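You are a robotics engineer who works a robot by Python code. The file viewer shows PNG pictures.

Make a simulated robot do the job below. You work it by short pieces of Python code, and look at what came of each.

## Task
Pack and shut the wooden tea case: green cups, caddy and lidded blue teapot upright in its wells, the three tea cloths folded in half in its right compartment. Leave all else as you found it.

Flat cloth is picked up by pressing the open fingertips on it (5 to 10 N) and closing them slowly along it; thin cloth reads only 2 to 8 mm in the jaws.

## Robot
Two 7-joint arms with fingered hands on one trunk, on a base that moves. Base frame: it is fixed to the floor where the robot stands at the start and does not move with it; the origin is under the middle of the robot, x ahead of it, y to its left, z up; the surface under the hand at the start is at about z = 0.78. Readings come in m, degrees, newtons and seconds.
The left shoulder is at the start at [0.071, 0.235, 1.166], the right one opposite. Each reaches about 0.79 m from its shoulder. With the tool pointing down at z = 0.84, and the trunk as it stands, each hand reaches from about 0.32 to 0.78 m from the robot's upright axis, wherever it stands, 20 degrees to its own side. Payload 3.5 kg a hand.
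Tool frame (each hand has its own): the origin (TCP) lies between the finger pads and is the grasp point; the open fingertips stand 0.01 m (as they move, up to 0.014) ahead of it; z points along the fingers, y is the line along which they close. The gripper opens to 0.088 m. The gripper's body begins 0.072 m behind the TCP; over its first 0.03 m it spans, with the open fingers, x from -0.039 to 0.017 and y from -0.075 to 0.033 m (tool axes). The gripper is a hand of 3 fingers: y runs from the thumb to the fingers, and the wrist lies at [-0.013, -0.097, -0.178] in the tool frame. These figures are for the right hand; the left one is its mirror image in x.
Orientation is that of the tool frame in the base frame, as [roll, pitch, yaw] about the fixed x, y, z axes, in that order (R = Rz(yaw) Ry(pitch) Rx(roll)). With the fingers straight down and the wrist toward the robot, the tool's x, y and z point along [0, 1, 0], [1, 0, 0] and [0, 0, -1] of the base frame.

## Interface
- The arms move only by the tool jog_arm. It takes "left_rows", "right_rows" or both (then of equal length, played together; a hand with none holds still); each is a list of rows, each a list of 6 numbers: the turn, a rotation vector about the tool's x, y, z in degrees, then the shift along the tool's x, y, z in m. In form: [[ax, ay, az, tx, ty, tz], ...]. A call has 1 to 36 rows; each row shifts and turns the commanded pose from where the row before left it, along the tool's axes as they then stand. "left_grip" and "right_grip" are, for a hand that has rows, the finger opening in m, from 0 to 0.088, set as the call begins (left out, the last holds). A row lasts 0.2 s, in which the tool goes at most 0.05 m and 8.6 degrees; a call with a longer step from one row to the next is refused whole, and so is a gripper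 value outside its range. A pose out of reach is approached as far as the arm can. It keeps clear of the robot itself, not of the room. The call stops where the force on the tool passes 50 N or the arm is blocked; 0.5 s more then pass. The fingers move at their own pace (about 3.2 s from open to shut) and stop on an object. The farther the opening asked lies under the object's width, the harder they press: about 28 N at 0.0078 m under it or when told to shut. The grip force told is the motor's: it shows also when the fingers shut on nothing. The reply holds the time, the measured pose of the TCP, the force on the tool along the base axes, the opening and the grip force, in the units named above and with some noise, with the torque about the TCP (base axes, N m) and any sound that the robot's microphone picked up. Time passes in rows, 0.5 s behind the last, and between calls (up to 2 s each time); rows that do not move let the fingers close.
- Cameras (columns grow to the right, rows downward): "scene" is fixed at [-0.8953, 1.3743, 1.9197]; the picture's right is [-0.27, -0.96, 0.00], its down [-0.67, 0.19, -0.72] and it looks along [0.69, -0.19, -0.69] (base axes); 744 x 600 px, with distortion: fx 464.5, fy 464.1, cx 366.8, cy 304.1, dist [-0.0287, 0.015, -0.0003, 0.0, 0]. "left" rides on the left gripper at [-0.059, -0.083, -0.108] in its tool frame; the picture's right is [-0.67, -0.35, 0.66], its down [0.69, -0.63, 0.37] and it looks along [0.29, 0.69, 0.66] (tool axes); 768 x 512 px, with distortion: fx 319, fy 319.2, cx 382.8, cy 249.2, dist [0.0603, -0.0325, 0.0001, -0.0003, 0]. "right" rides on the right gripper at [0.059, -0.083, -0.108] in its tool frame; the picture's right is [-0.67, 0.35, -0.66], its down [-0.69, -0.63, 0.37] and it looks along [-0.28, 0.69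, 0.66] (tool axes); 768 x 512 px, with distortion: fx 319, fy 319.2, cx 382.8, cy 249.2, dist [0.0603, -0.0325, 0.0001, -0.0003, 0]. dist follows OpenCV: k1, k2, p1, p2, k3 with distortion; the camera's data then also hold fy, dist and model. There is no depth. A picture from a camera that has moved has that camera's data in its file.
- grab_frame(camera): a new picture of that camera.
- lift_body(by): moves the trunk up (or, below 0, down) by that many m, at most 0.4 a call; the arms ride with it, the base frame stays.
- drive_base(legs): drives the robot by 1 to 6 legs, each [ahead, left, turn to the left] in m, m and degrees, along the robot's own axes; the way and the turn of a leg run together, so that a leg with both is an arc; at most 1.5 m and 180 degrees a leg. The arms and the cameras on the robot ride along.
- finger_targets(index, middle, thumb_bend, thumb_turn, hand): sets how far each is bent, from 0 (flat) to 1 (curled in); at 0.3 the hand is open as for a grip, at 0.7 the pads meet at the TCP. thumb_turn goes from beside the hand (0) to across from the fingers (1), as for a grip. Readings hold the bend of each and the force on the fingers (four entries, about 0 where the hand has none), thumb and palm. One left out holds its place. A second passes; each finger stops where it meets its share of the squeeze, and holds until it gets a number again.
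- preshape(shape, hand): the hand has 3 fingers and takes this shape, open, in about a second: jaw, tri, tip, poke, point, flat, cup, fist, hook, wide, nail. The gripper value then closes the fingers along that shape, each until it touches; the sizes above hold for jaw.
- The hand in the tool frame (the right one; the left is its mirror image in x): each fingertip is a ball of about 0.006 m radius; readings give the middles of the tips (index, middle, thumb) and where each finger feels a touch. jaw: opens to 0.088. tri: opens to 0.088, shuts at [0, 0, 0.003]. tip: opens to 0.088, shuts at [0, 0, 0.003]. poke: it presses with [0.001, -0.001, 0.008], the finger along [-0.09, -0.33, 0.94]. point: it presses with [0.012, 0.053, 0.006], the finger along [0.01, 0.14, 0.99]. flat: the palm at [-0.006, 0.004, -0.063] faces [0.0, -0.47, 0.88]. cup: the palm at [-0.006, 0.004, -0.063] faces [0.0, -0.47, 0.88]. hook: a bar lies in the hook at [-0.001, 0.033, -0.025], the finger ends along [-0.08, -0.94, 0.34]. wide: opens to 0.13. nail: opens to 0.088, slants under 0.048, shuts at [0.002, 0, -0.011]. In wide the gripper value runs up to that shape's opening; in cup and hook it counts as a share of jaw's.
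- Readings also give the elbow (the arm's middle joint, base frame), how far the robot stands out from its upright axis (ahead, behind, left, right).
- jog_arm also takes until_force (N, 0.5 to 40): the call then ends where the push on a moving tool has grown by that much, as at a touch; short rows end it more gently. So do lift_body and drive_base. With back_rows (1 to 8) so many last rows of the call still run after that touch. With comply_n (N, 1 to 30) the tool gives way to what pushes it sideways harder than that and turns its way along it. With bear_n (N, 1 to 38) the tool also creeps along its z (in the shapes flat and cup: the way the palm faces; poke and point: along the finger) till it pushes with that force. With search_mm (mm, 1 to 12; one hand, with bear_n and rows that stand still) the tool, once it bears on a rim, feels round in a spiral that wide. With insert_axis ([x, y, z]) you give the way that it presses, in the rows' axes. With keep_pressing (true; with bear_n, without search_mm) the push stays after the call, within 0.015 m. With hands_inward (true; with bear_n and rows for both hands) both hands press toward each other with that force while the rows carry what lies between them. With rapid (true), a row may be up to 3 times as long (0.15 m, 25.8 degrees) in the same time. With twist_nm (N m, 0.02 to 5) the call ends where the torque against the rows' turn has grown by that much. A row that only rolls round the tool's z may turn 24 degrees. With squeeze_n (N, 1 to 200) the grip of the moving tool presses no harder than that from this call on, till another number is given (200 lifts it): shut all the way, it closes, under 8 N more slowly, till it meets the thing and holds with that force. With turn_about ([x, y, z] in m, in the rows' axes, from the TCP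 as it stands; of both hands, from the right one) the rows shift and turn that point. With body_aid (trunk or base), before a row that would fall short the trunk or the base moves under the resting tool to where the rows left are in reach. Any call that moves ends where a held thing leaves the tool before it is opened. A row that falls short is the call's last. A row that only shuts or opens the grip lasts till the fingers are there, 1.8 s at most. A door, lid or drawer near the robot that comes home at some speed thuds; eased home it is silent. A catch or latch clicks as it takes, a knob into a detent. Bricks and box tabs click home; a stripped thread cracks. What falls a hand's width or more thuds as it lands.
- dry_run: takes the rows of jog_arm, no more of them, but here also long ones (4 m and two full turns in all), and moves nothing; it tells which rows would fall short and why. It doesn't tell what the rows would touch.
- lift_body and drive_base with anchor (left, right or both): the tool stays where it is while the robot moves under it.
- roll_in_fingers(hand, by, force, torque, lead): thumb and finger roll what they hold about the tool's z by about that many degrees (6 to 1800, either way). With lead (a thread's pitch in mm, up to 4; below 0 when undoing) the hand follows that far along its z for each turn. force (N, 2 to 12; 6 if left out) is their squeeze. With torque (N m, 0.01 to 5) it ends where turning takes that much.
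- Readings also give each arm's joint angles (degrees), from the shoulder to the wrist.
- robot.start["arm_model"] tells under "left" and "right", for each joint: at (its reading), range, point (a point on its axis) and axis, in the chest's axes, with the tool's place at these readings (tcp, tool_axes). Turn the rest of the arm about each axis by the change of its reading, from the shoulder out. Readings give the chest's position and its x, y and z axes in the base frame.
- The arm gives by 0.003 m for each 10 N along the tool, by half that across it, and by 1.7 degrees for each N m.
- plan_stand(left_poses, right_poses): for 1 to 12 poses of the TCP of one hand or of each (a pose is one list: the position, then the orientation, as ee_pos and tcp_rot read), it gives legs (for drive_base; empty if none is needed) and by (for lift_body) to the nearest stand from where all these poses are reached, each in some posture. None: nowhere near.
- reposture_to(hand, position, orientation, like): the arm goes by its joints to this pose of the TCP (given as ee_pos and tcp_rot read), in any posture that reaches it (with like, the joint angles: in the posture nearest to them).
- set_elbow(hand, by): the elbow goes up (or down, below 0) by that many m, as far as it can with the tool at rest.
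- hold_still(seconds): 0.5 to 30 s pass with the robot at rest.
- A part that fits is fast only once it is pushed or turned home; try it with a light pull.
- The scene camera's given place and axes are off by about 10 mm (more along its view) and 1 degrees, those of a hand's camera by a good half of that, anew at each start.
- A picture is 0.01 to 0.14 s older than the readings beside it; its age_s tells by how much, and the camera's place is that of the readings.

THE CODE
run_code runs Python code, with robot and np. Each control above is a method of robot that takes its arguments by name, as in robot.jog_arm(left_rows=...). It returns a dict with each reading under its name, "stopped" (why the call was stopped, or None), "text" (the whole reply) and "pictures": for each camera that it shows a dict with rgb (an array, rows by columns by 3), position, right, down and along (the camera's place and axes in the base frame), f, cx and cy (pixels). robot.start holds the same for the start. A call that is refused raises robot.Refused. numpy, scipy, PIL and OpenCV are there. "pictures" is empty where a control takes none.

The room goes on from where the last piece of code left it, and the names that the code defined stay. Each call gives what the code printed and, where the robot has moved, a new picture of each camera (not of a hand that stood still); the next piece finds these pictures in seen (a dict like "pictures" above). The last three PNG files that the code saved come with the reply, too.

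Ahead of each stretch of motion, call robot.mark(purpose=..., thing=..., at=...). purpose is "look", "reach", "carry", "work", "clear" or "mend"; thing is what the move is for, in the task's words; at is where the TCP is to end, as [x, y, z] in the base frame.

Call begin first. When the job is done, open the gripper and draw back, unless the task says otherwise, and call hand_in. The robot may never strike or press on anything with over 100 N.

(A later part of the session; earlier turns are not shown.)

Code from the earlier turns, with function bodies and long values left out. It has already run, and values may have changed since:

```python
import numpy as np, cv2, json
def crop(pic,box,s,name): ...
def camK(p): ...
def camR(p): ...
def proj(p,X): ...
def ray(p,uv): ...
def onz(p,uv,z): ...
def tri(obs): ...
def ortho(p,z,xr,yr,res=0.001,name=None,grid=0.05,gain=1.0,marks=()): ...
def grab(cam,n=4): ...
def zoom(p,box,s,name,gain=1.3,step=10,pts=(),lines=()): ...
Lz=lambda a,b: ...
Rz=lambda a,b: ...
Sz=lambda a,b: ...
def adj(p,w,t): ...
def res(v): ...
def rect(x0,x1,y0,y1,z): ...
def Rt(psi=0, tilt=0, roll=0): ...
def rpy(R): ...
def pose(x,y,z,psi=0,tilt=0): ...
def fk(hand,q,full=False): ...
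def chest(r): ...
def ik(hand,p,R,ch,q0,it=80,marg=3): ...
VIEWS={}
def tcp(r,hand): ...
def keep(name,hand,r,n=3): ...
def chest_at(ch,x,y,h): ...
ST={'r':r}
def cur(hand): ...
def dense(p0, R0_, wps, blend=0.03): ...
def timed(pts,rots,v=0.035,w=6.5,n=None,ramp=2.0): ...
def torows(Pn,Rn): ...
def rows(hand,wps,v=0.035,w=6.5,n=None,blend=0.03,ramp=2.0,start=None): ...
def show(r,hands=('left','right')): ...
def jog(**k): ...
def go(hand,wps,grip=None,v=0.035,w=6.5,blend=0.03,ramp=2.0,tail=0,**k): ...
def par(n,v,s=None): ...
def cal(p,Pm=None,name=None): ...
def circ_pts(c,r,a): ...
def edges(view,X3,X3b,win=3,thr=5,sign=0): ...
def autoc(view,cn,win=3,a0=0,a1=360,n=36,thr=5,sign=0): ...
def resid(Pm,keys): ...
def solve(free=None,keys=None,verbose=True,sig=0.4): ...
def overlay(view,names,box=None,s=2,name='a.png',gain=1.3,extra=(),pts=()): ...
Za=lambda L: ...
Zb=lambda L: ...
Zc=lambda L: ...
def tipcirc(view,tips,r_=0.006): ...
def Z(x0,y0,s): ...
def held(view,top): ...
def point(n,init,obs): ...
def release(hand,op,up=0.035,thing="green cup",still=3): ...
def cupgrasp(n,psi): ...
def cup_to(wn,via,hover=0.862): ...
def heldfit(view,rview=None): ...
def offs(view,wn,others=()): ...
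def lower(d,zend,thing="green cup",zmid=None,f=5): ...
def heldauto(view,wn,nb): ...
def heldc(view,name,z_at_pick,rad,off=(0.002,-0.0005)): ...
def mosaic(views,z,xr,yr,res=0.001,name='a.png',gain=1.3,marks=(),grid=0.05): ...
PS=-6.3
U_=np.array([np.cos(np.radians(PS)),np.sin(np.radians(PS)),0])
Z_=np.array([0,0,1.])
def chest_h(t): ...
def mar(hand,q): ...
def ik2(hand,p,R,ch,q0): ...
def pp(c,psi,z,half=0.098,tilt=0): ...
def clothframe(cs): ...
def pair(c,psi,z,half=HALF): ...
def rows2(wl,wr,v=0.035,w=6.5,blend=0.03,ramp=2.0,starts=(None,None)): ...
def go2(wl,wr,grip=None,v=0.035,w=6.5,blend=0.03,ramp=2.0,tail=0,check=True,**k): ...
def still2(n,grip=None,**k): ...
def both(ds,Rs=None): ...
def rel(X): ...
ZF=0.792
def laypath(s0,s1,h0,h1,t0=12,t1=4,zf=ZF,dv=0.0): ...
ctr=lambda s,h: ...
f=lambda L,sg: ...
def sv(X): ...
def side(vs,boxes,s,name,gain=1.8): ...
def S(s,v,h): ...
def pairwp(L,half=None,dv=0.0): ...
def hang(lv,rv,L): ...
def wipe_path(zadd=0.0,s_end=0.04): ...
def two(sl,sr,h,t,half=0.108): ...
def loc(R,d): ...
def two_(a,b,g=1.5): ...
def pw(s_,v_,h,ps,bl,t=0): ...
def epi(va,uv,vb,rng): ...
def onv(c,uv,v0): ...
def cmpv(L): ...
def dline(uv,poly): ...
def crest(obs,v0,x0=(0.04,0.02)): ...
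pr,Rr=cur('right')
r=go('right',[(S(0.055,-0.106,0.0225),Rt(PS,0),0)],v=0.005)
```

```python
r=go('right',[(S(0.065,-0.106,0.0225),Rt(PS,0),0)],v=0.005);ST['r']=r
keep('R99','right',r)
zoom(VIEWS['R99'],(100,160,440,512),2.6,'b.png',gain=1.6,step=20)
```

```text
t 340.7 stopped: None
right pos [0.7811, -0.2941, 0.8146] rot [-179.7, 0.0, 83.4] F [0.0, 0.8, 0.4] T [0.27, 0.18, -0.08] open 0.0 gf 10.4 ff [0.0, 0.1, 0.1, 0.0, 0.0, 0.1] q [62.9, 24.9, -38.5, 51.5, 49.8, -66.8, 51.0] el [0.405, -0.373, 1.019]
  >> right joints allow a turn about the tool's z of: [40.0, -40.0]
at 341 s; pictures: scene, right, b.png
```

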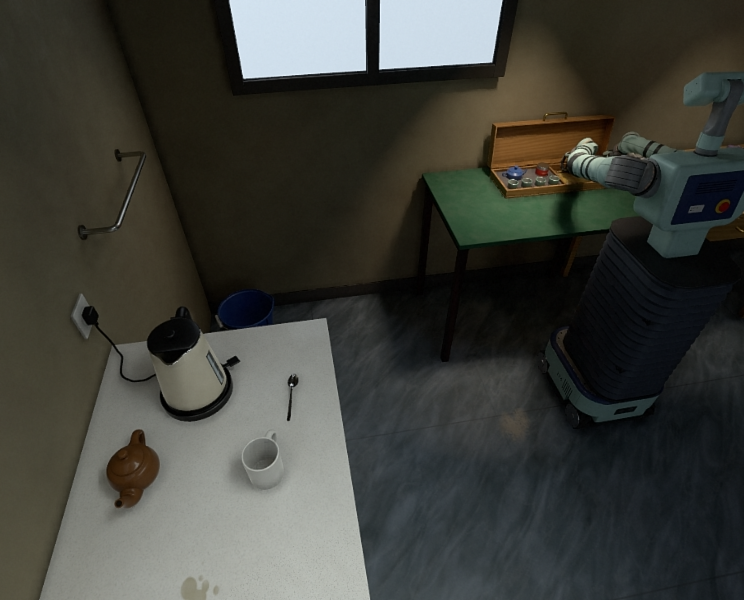

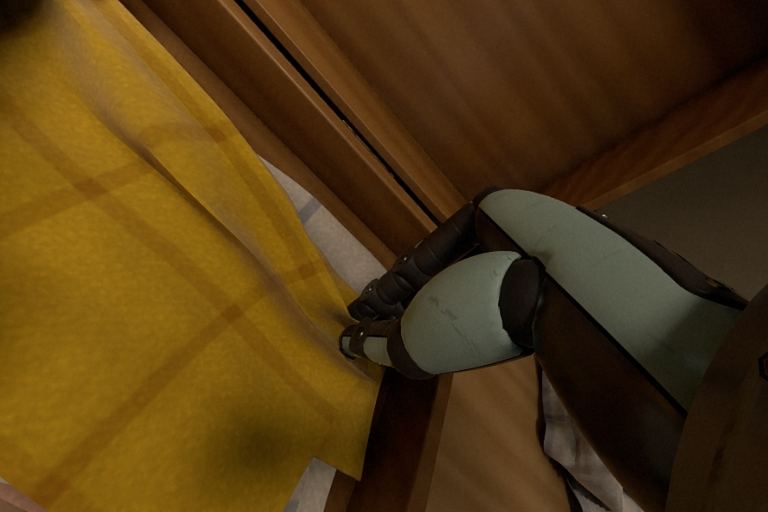

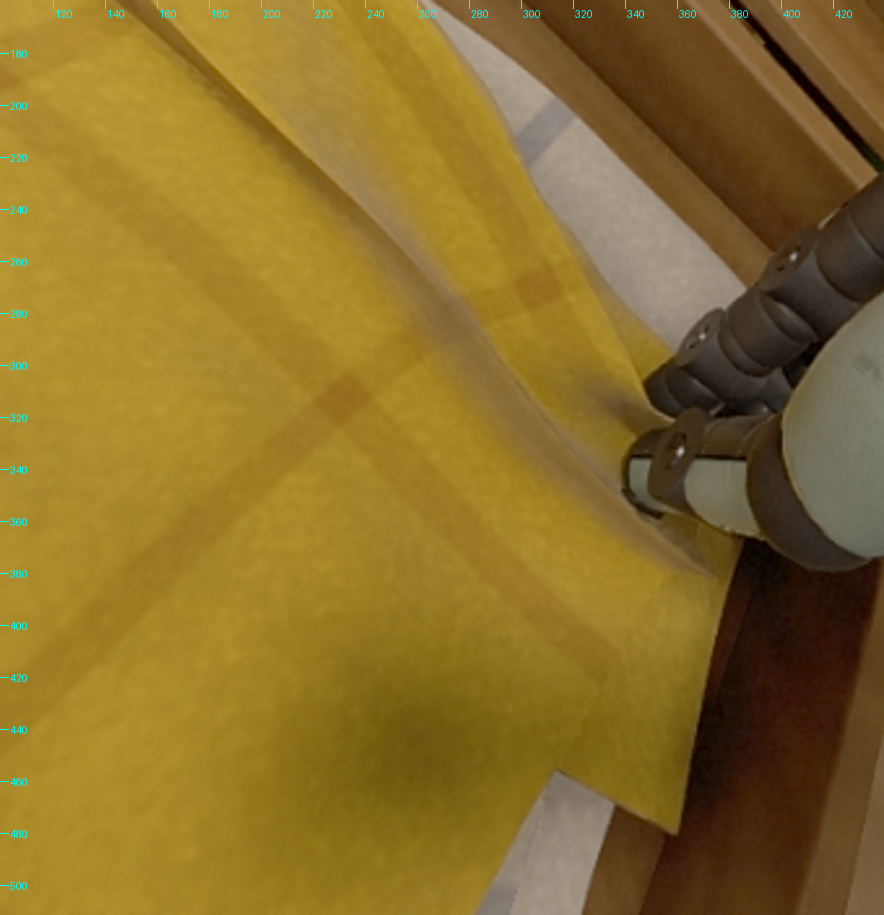

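```python
pr,Rr=cur('right')
b=[[0]*6]+[loc(Rr,Z_*0.005+U_*0.001),loc(Rr,Z_*0.006),loc(Rr,Z_*0.005-U_*0.002),loc(Rr,Z_*0.002-U_*0.003),[0]*6,[0]*6]
r=jog(right_rows=b,right_grip=0.04)
keep('L100','left',r);keep('R100','right',r)
p,R=cur('right');print(sv(p),[sv(p+R@np.array(t)) for t in r['right_fingertips']])
zoom(VIEWS['R100'],(100,160,440,512),2.6,'b.png',gain=1.6,step=20)
```

```text
t 343.1 stopped: None
right pos [0.7775, -0.2935, 0.8324] rot [-179.7, 0.0, 83.4] F [-1.0, 1.5, 0.4] T [-0.15, 0.05, -0.07] open 0.0409 gf 0.1 ff [0.1, 0.0, 0.0, 0.0, 0.0, 0.1] q [62.6, 26.4, -37.4, 56.0, 51.2, -71.3, 53.1] el [0.403, -0.381, 1.02]
  >> left_mean force: [-0.78, 0.09, 0.5]
  >> right_mean force: [-0.82, 1.41, 0.3]
  >> right joints allow a turn about the tool's z of: [50.0, -50.0]
[ 0.069 -0.107  0.04 ] [array([ 0.043, -0.101,  0.037]), array([ 0.044, -0.115,  0.037]), array([ 0.096, -0.106,  0.038])]
at 343 s; pictures: scene, right, b.png
```

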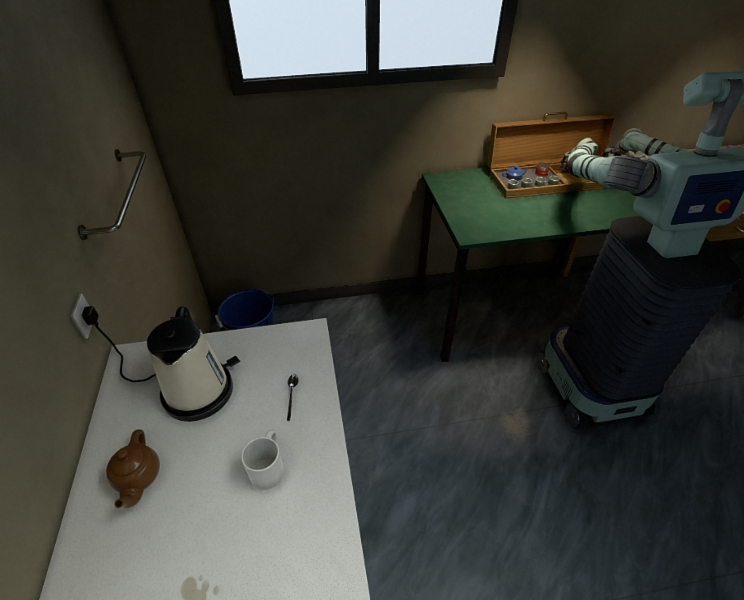

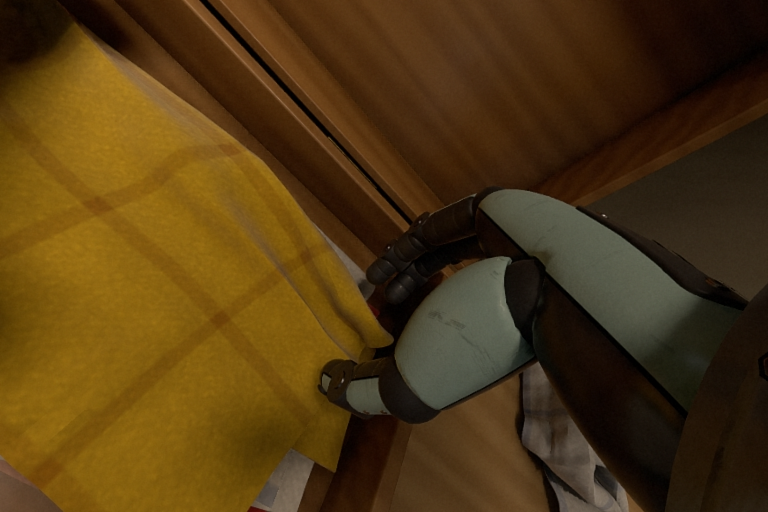

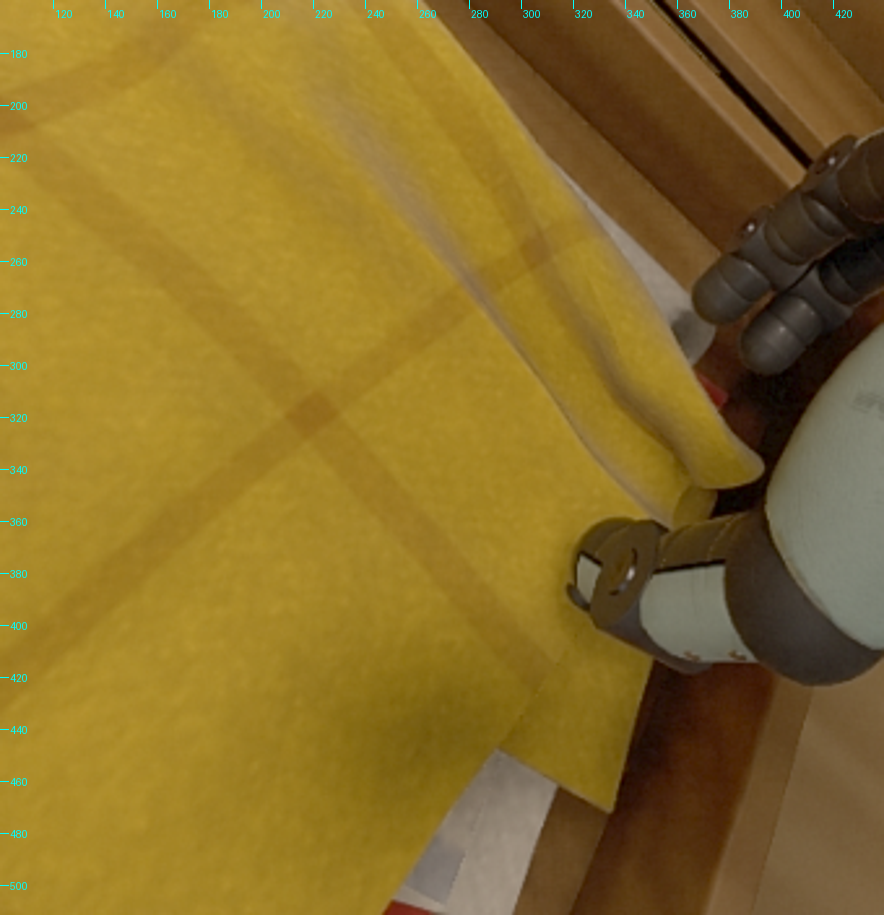

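```python
for v0 in(-0.116,-0.122,-0.128):print(v0,'crest',onv(cal('R100'),(393,340),v0),'valley',onv(cal('R100'),(364,346),v0),'ridge',onv(cal('R100'),(357,361),v0))
cmpv([('cross',0.80,[('R98',(303,484)),('R99',(314,457)),('R100',(291,447))]),
      ('ybot',0.80,[('R98',(351,507)),('R99',(360,480)),('R100',(335,471))]),
      ('ynear-.06',0.80,[('R98',(214,332)),('R99',(232,313)),('R100',(219,319))]),
      ('ynearR',0.80,[('R98',(326,440)),('R99',(334,418)),('R100',(312,418))]),
      ('yedge-.06',0.80,[('R99',(43,502)),('R100',(38,482))]),
      ('wtop',0.797,[('R100',(271,507))])])
mosaic(['L100','R100'],0.80,(0.68,0.90),(-0.36,-0.04),0.0004,'c.png',gain=1.8,grid=0.02)
zoom(VIEWS['L100'],(340,0,768,512),2.0,'a.png',gain=2.2,step=20)
```

```text
-0.116 crest [ 0.076 -0.116  0.052] valley [ 0.075 -0.116  0.032] ridge [ 0.082 -0.116  0.032]
-0.122 crest [ 0.07  -0.122  0.043] valley [ 0.068 -0.122  0.021] ridge [ 0.077 -0.122  0.021]
-0.128 crest [ 0.063 -0.128  0.034] valley [ 0.062 -0.128  0.01 ] ridge [ 0.071 -0.128  0.01 ]
cross [array([ 0.113, -0.119]), array([ 0.116, -0.12 ]), array([ 0.117, -0.118])]
ybot [array([ 0.111, -0.142]), array([ 0.113, -0.143]), array([ 0.116, -0.142])]
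ynear-.06 [array([ 0.091, -0.061]), array([ 0.093, -0.063]), array([ 0.094, -0.062])]
ynearR [array([ 0.098, -0.12 ]), array([ 0.101, -0.121]), array([ 0.104, -0.12 ])]
yedge-.06 [array([ 0.155, -0.058]), array([ 0.157, -0.055])]
wtop [array([ 0.136, -0.123])]
at 343 s; pictures: c.png, a.png
```

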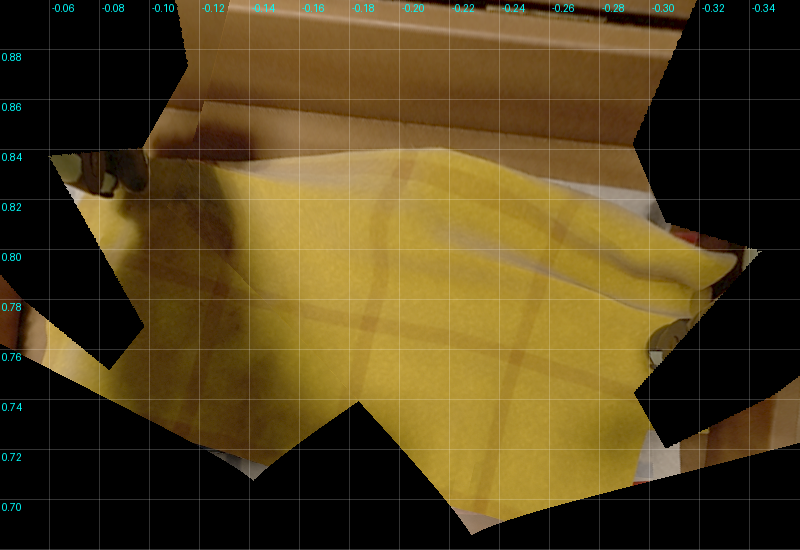

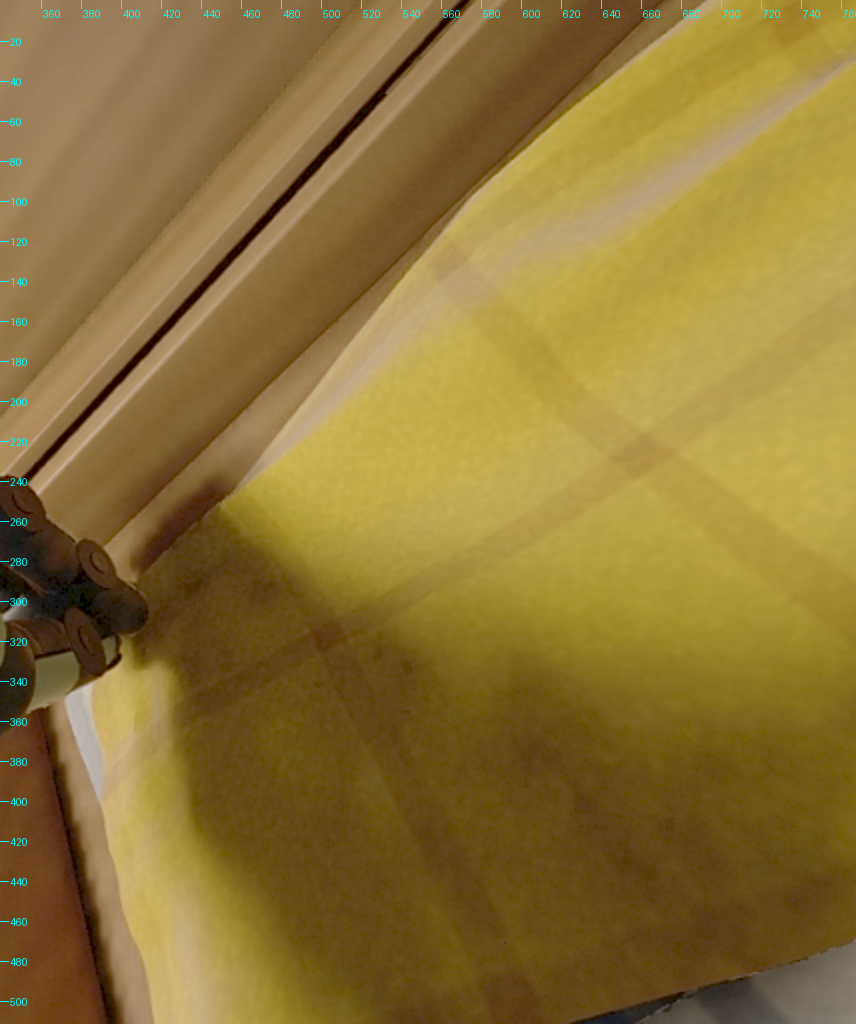

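```python
r=go('right',[(S(0.071,-0.105,0.0183),Rt(PS,7),0)],v=0.007);ST['r']=r
keep('R101','right',r)
p,R=cur('right');print(sv(p),[sv(p+R@np.array(t)) for t in r['right_fingertips']])
zoom(VIEWS['R101'],(100,160,440,512),2.6,'b.png',gain=1.6,step=20)
```

```text
t 344.7 stopped: None
right pos [0.7752, -0.2918, 0.8104] rot [172.8, 0.3, 83.8] F [0.2, 1.5, 0.5] T [0.0, 0.18, -0.05] open 0.0409 gf 0.0 ff [0.1, 0.1, 0.0, 0.1, 0.1, 0.0] q [57.1, 27.3, -39.4, 61.5, 39.8, -62.6, 57.2] el [0.384, -0.391, 0.997]
  >> right joints allow a turn about the tool's z of: [60.0, -60.0]
[ 0.072 -0.105  0.018] [array([ 0.046, -0.1  ,  0.019]), array([ 0.046, -0.114,  0.019]), array([ 0.098, -0.105,  0.013])]
at 345 s; pictures: scene, right, b.png
```

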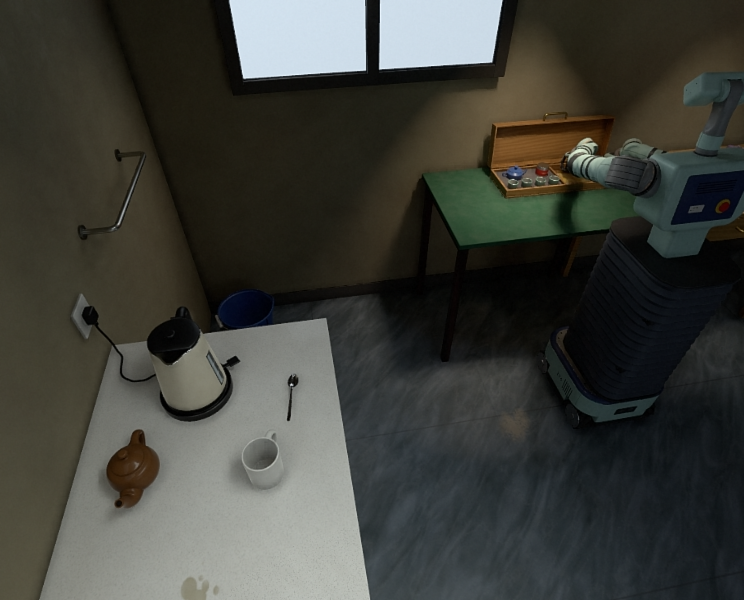

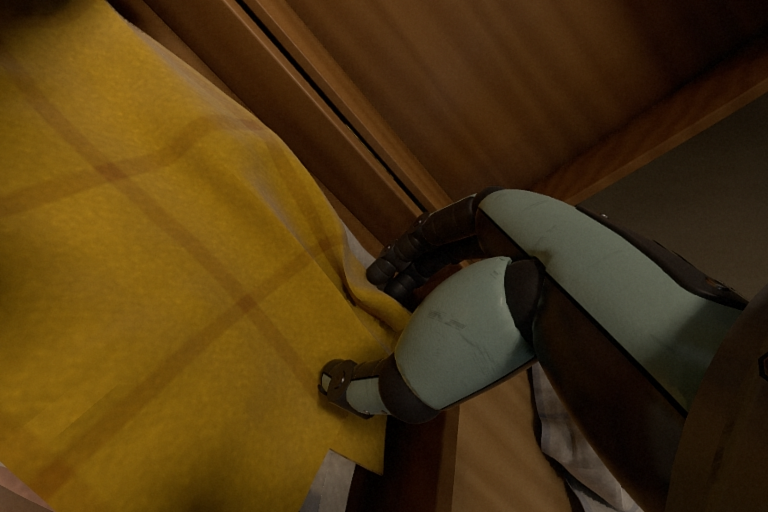

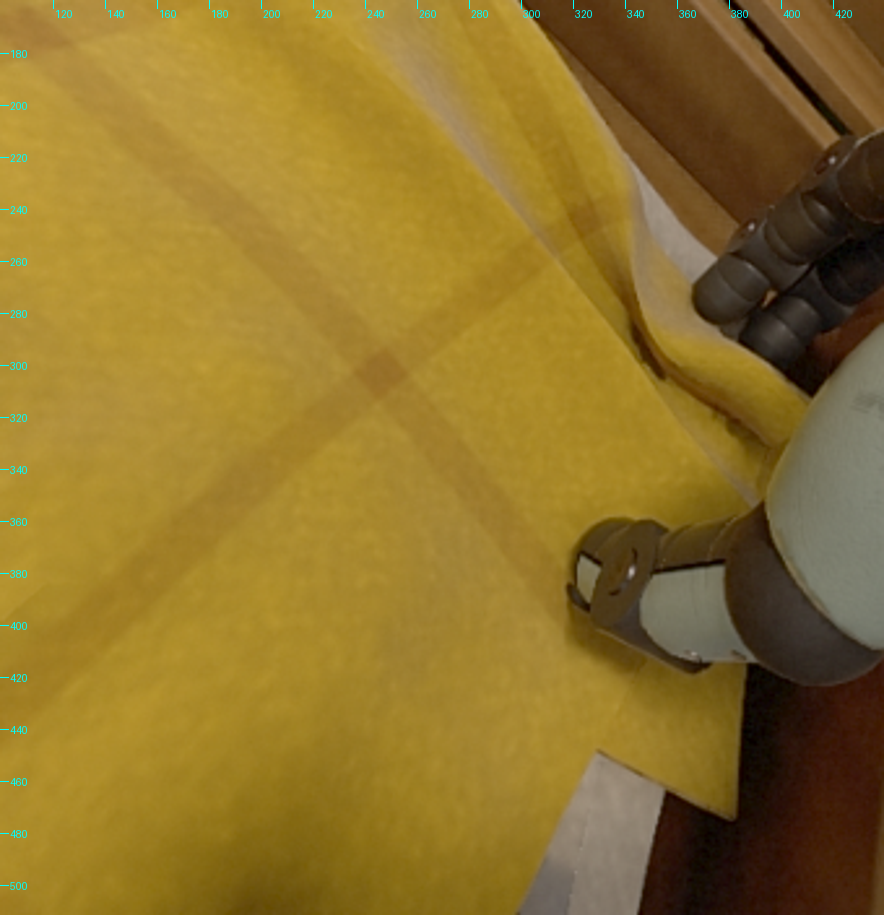

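```python
r=ST['r']
pL=keep('L102','left',r);pR=keep('R102','right',r);sc=grab('scene',4)
zoom(pL,(0,0,768,512),1.5,'a.png',step=50)
zoom(pR,(0,0,768,512),1.5,'b.png',step=50)
zoom(sc,(380,120,620,330),4,'c.png',step=20)
```

```text
at 345 s; pictures: a.png, b.png, c.png
```

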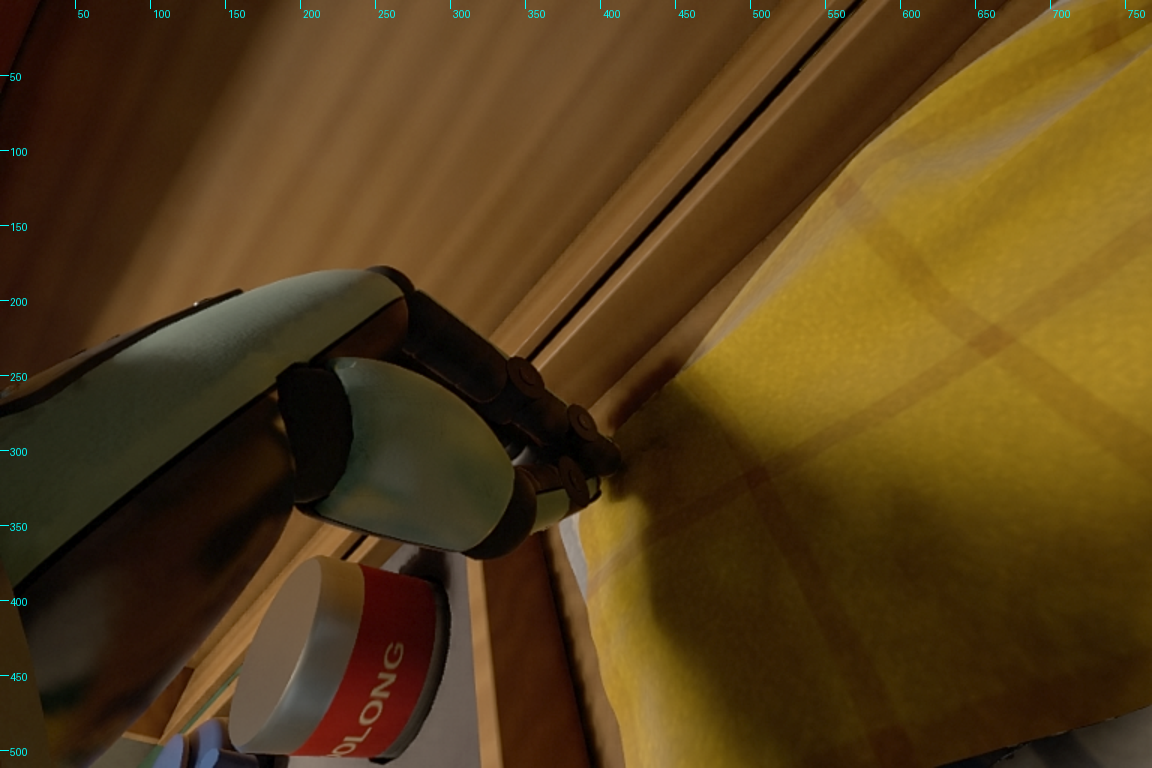

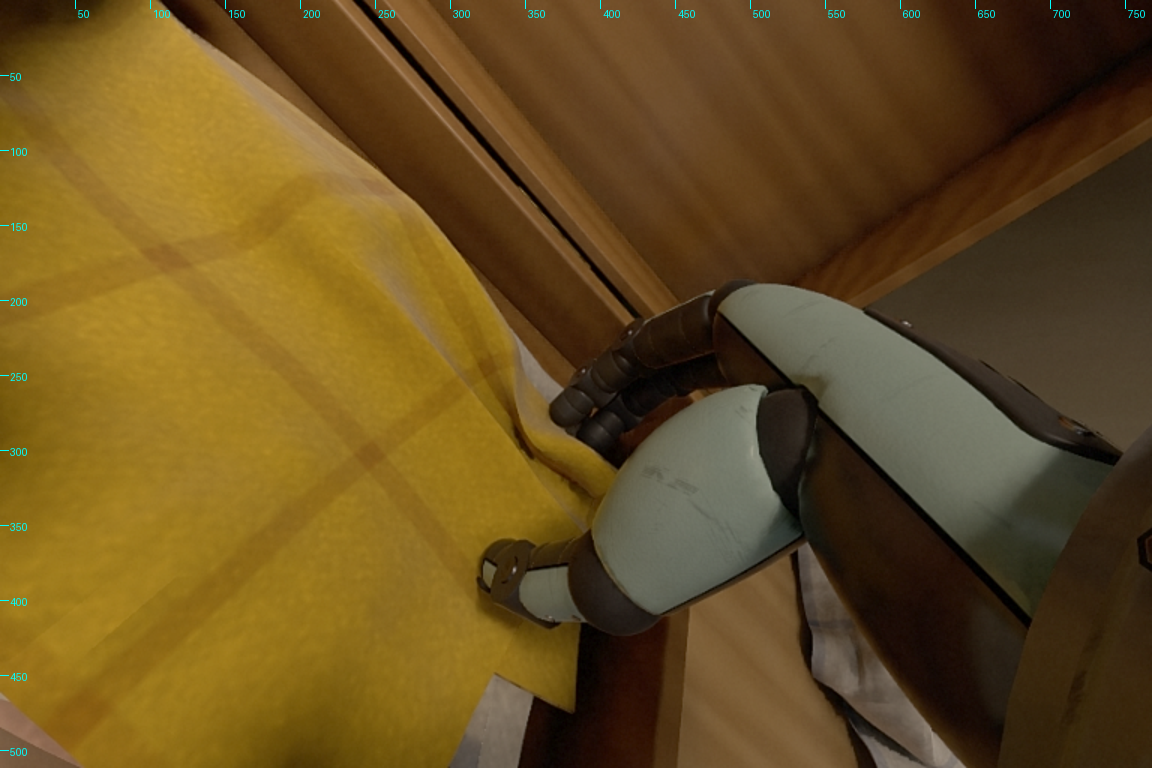

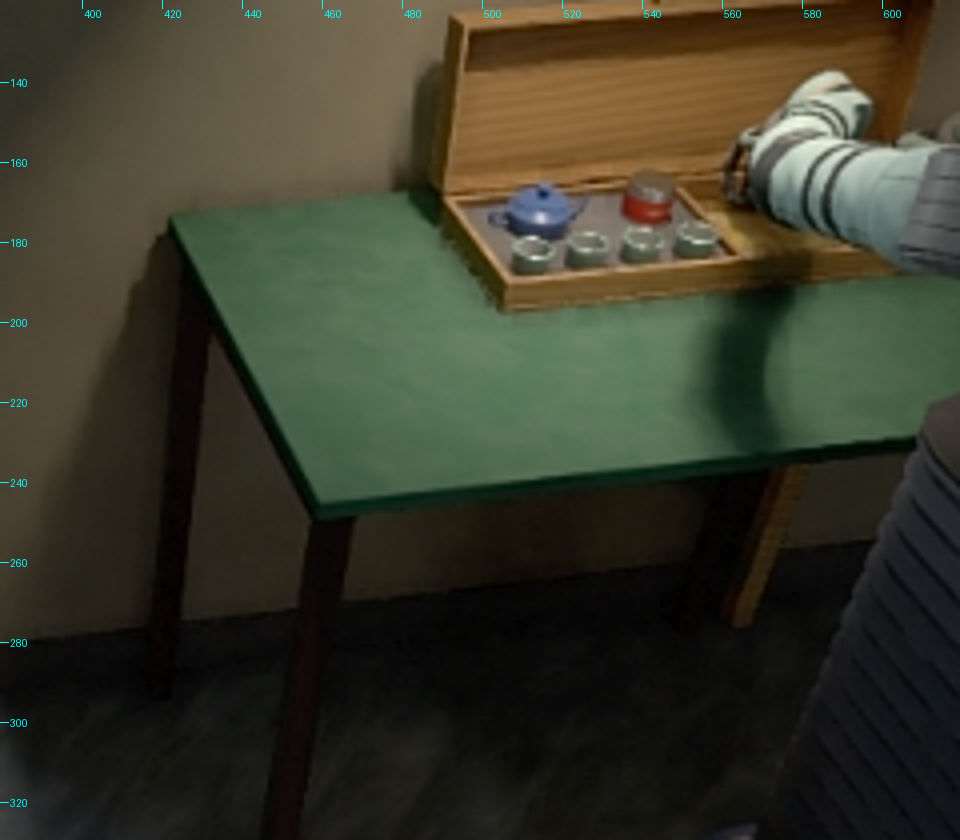

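```python
robot.mark(purpose='mend',thing='yellow tea cloth',at=[float(x) for x in S(0.059,-0.105,0.0185)])
p,R=cur('right')
d=S(0.060,-0.105,0.0180)-p
n=7
r=jog(right_rows=[loc(R,d/n)]*n+[[0]*6]*3,right_grip=0.0015,squeeze_n=10)
print(r['right_fingertips'],sv(r['right_ee_pos']))
pR=keep('R103','right',r);pL=keep('L103','left',r)
zoom(pR,(150,100,550,512),2.5,'a.png',step=20)
```

```text
t 347.1 stopped: None
right pos [0.7866, -0.2926, 0.8102] rot [172.8, 0.3, 83.8] F [1.0, 0.9, 2.7] T [-0.03, 0.18, -0.12] open 0.0 gf 3.6 ff [0.0, 0.0, 0.0, 0.0, 0.0, 0.1] q [59.2, 25.9, -39.6, 56.5, 40.1, -60.0, 54.8] el [0.392, -0.382, 1.004]
  >> left_mean force: [-0.74, 0.07, 0.49]
  >> right_mean force: [0.58, 1.01, 1.79]
  >> right joints allow a turn about the tool's z of: [50.0, -50.0]
[[0.0055, 0.0029, 0.0035], [-0.0092, 0.0007, 0.0051], [0.0001, -0.0133, 0.0049]] [ 0.06  -0.105  0.018]
at 347 s; pictures: scene, right, a.png
```

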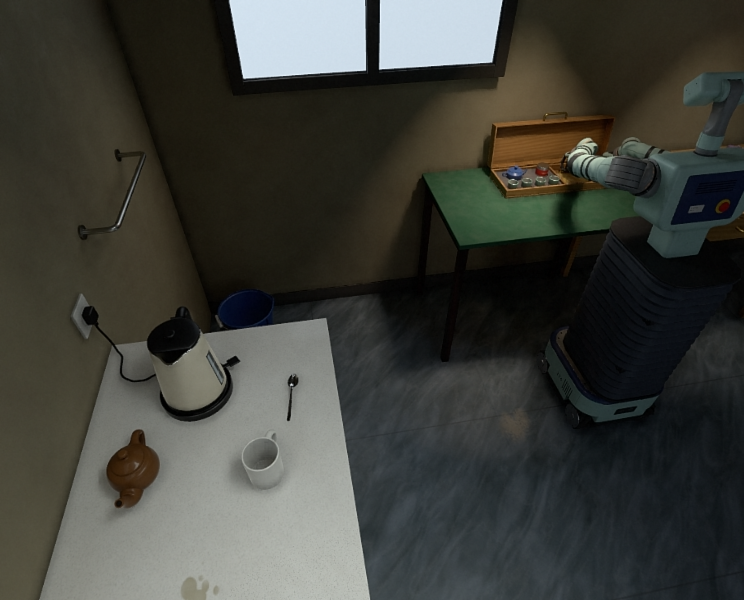

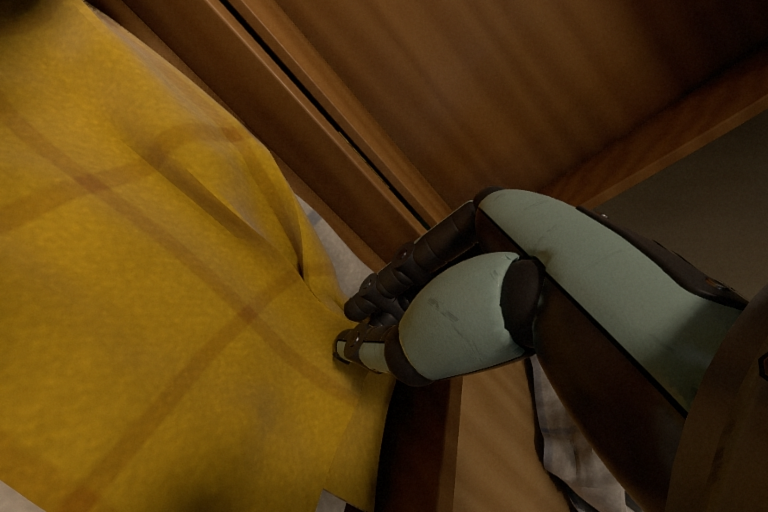

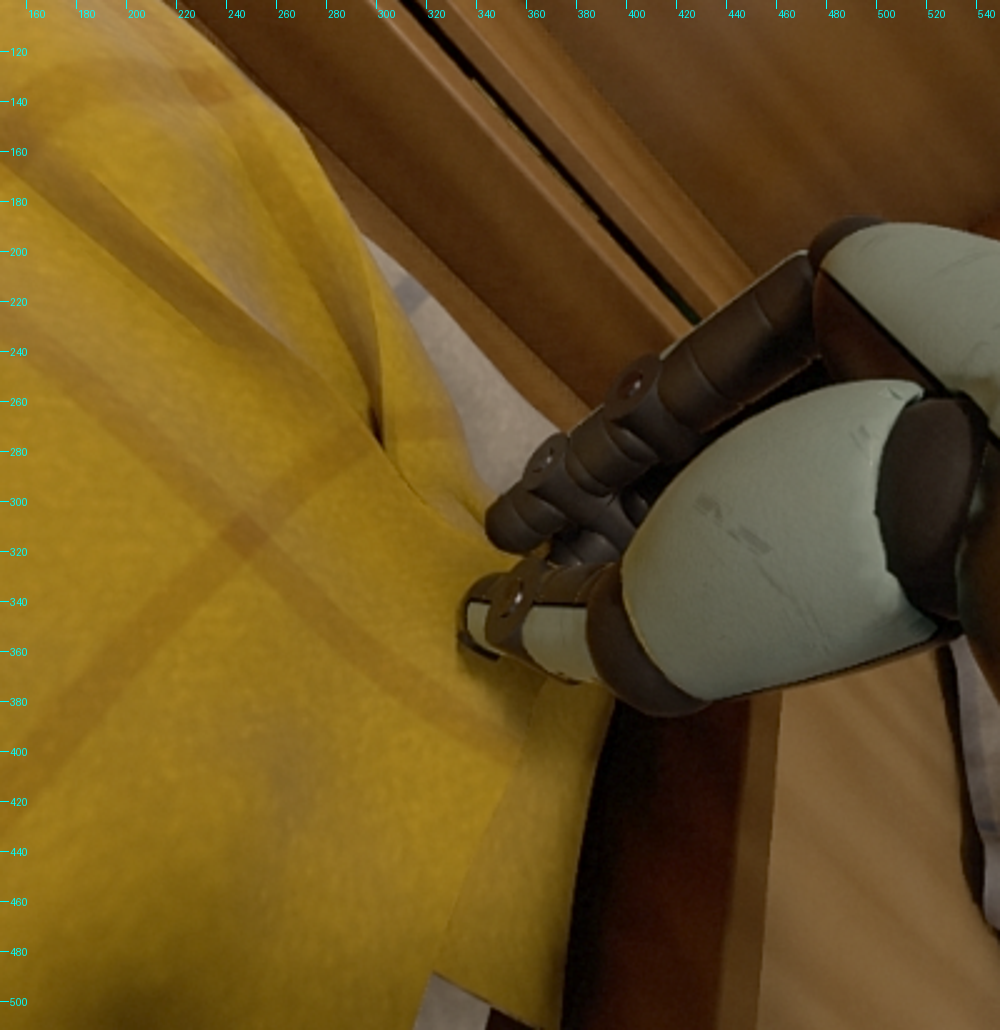

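```python
zoom(pR,(280,240,420,400),6,'a.png',gain=1.8,step=10)
zoom(pL,(0,0,768,512),1.5,'b.png',step=50)
c=cal('R103');c0=cal('R102')
for n,cc,uv in [('old inter',c0,(330,449)),('old corner',c0,(382,474)),('new inter',c,(323,488)),('old cross',c0,(247,303)),('new cross',c,(247,314))]:
    print(n,sv(onz(cc,uv,ZF+0.008)[0]))
print(r['text'])
```

```text
old inter [ 0.118 -0.118  0.008]
old corner [ 0.114 -0.144  0.008]
new inter [ 0.117 -0.12   0.008]
old cross [ 0.095 -0.062  0.008]
new cross [ 0.087 -0.064  0.008]
time_s: 347.1
left_ee_pos: [0.8072, -0.0953, 0.8275]
left_tcp_rot: [172.1, -0.3, 83.8]
left_wrist_force: [-0.7, 0.0, 0.5]
left_mean force: [-0.74, 0.07, 0.49]
left_ft_torque: [0.15, 0.05, -0.06]
left_opening: 0.0
left_grasp_force: 3.2
left_shape: jaw
left_bend: [0.7, 0.71, 0.72, 1.0]
left_finger forces: [0.0, 0.0, 0.1, 0.0, 0.1, 0.0]
left_fingertips: [[-0.0067, 0.0012, 0.0037], [0.0115, 0.0029, 0.0027], [0.0022, -0.0012, -0.0002]]
left_joint angles: [74.7, 12.6, -60.3, 43.1, 42.9, -60.4, 74.7]
left_elbow: [0.479, 0.124, 1.049]
right_ee_pos: [0.7866, -0.2926, 0.8102]
right_tcp_rot: [172.8, 0.3, 83.8]
right_wrist_force: [1.0, 0.9, 2.7]
right_mean force: [0.58, 1.01, 1.79]
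right_ft_torque: [-0.03, 0.18, -0.12]
right_opening: 0.0
right_grasp_force: 3.6
right_shape: jaw
right_bend: [0.7, 0.71, 0.7, 1.0]
right_finger forces: [0.0, 0.0, 0.0, 0.0, 0.0, 0.1]
right_fingertips: [[0.0055, 0.0029, 0.0035], [-0.0092, 0.0007, 0.0051], [0.0001, -0.0133, 0.0049]]
right_joint angles: [59.2, 25.9, -39.6, 56.5, 40.1, -60.0, 54.8]
right_elbow: [0.392, -0.382, 1.004]
right joints allow a turn about the tool's z of: [50.0, -50.0]
trunk travel left (down, up): [-0.233, 0.222]
robot x, y, heading: [0.1092, -0.0491, -6.4]
stands out: [0.73, 0.26, 0.3, 0.38]
chest position: [0.1236, -0.0467, 1.1554]
chest axes: [[0.9846, -0.1102, -0.1354], [0.1113, 0.9938, 0.0004], [0.1345, -0.0155, 0.9908]]
at 347 s; pictures: a.png, b.png
```

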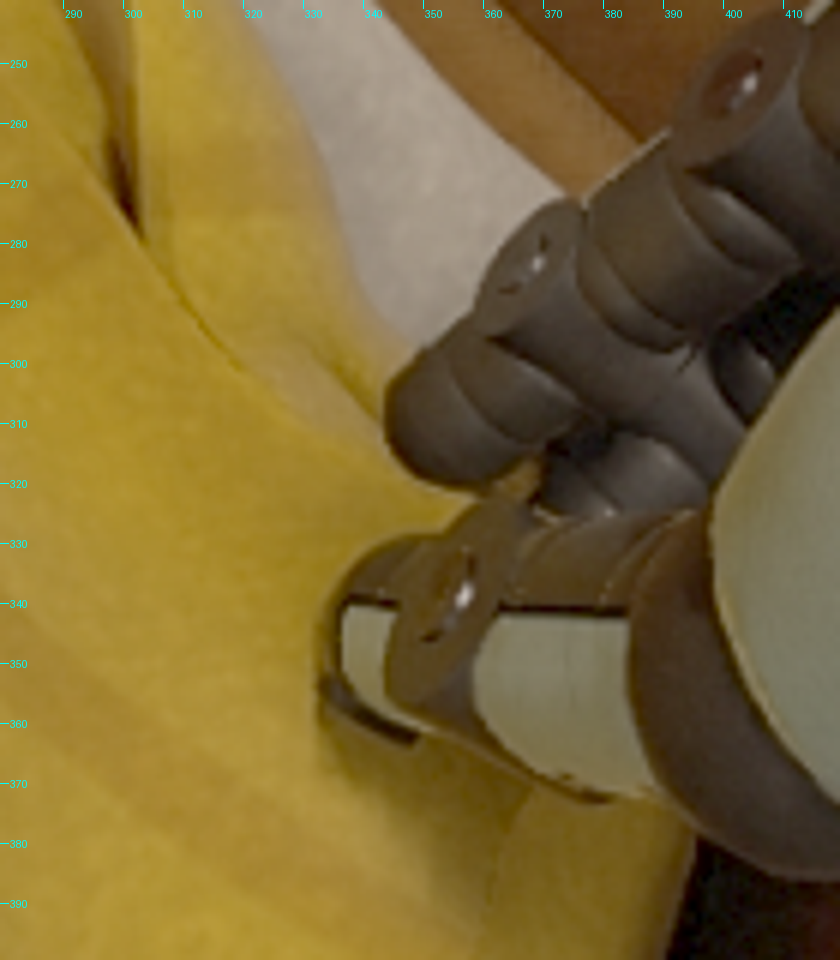

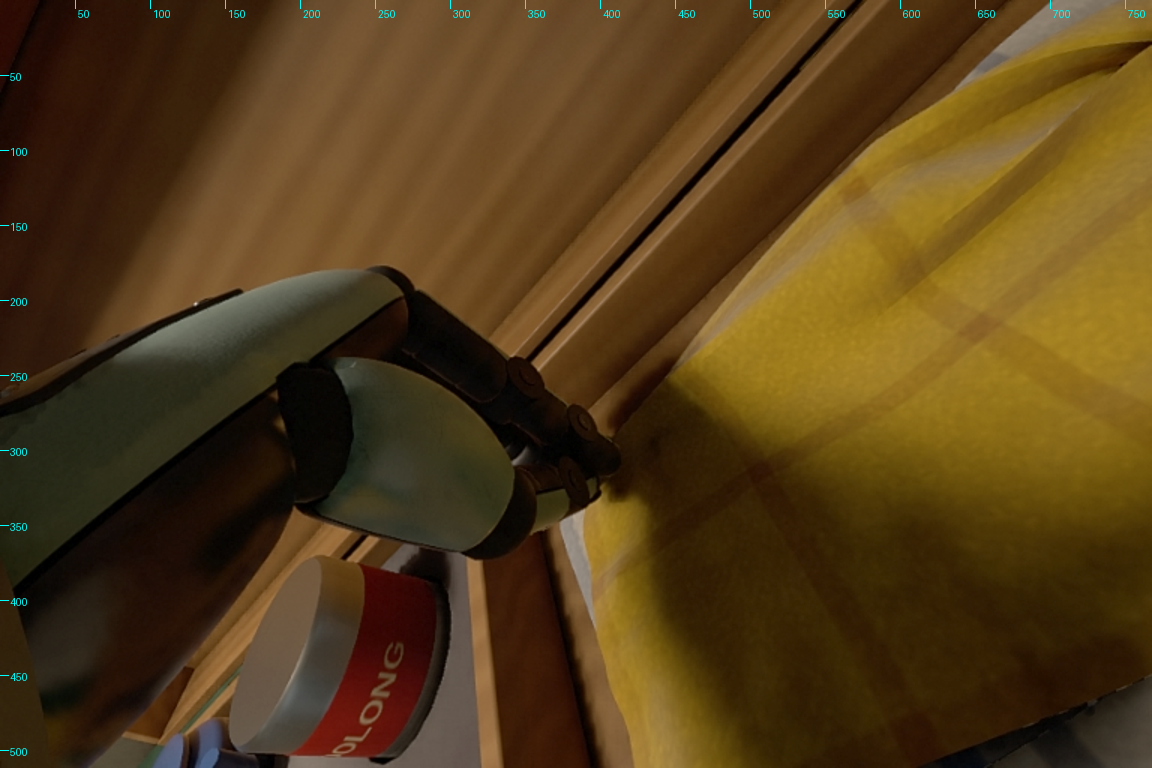

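```python
p,R=cur('right')
d=S(0.044,-0.110,0.0205)-p
n=4
r=jog(right_rows=[loc(R,d/n)]*n)
print(r['right_fingertips'],sv(r['right_ee_pos']))
pR=keep('R104','right',r);pL=keep('L104','left',r)
zoom(pR,(150,100,550,512),2.5,'a.png',step=20)
zoom(pL,(0,0,768,512),1.5,'b.png',step=50)
```

```text
t 348.5 stopped: None
right pos [0.8028, -0.2999, 0.8121] rot [172.9, 0.3, 83.8] F [-1.1, 0.6, 0.3] T [0.01, 0.01, 0.04] open 0.0 gf 9.9 ff [0.0, 0.1, 0.0, 0.0, 0.0, 0.0] q [62.6, 24.3, -39.7, 48.5, 41.7, -55.7, 50.0] el [0.404, -0.37, 1.016]
  >> right joints allow a turn about the tool's z of: [40.0, -30.0]
[[0.0044, 0.0016, 0.0029], [-0.0094, 0.0013, 0.005], [0.0, -0.012, 0.0045]] [ 0.043 -0.11   0.02 ]
at 348 s; pictures: scene, right, a.png, b.png
```

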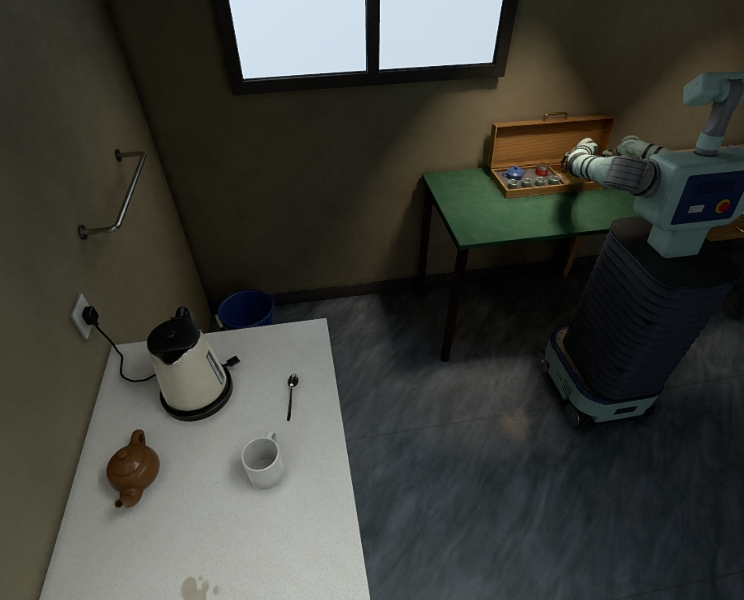

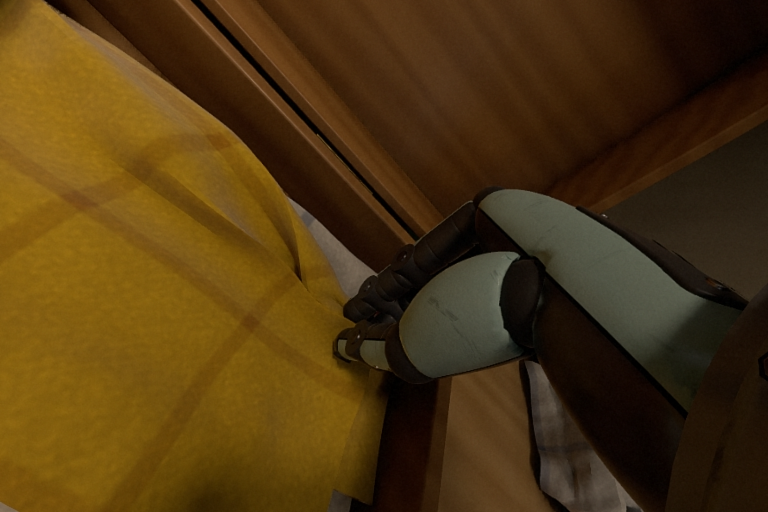

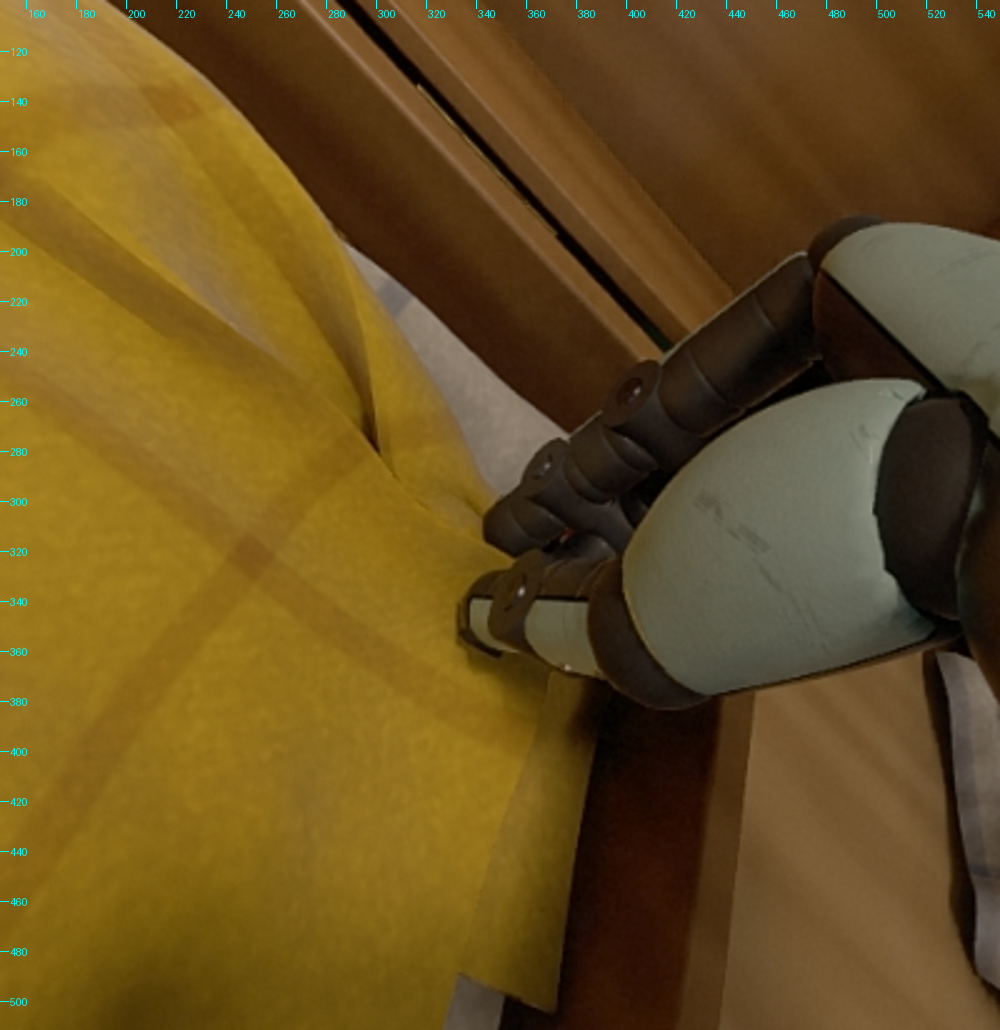

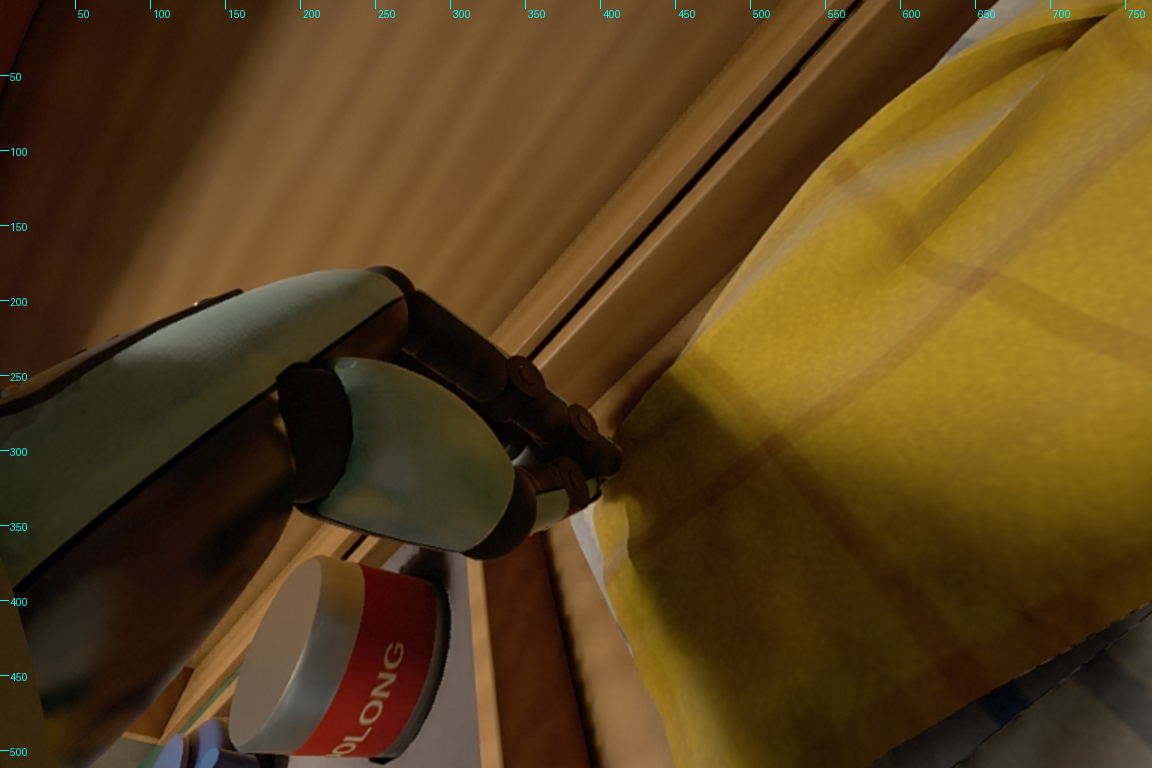

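```python
c=cal('R104')
for n,cc,uv in [('inter',c,(333,489)),('corner',c,(372,504)),('cross',c,(250,322)),('white fold',c,(320,225)),('white fold old',cal('R103'),(325,217)),('w stripe',c,(307,220)),('w stripe old',cal('R103'),(312,217))]:
    print(n,sv(onz(cc,uv,ZF+0.008)[0]))
mosaic(['L104','R104'],ZF+0.009,(0.62,0.90),(-0.38,0.0),res=0.0004,name='a.png',gain=1.6)
mosaic(['L102','R102'],ZF+0.009,(0.62,0.90),(-0.38,0.0),res=0.0004,name='b.png',gain=1.6)
mosaic(['R104','L104'],ZF+0.009,(0.62,0.90),(-0.38,0.0),res=0.0004,name='c.png',gain=1.6)
```

```text
inter [ 0.099 -0.13   0.008]
corner [ 0.096 -0.149  0.008]
cross [ 0.071 -0.073  0.008]
white fold [ 0.006 -0.07   0.008]
white fold old [ 0.018 -0.064  0.008]
w stripe [ 0.01  -0.064  0.008]
w stripe old [ 0.025 -0.059  0.008]
at 348 s; pictures: a.png, b.png, c.png
```

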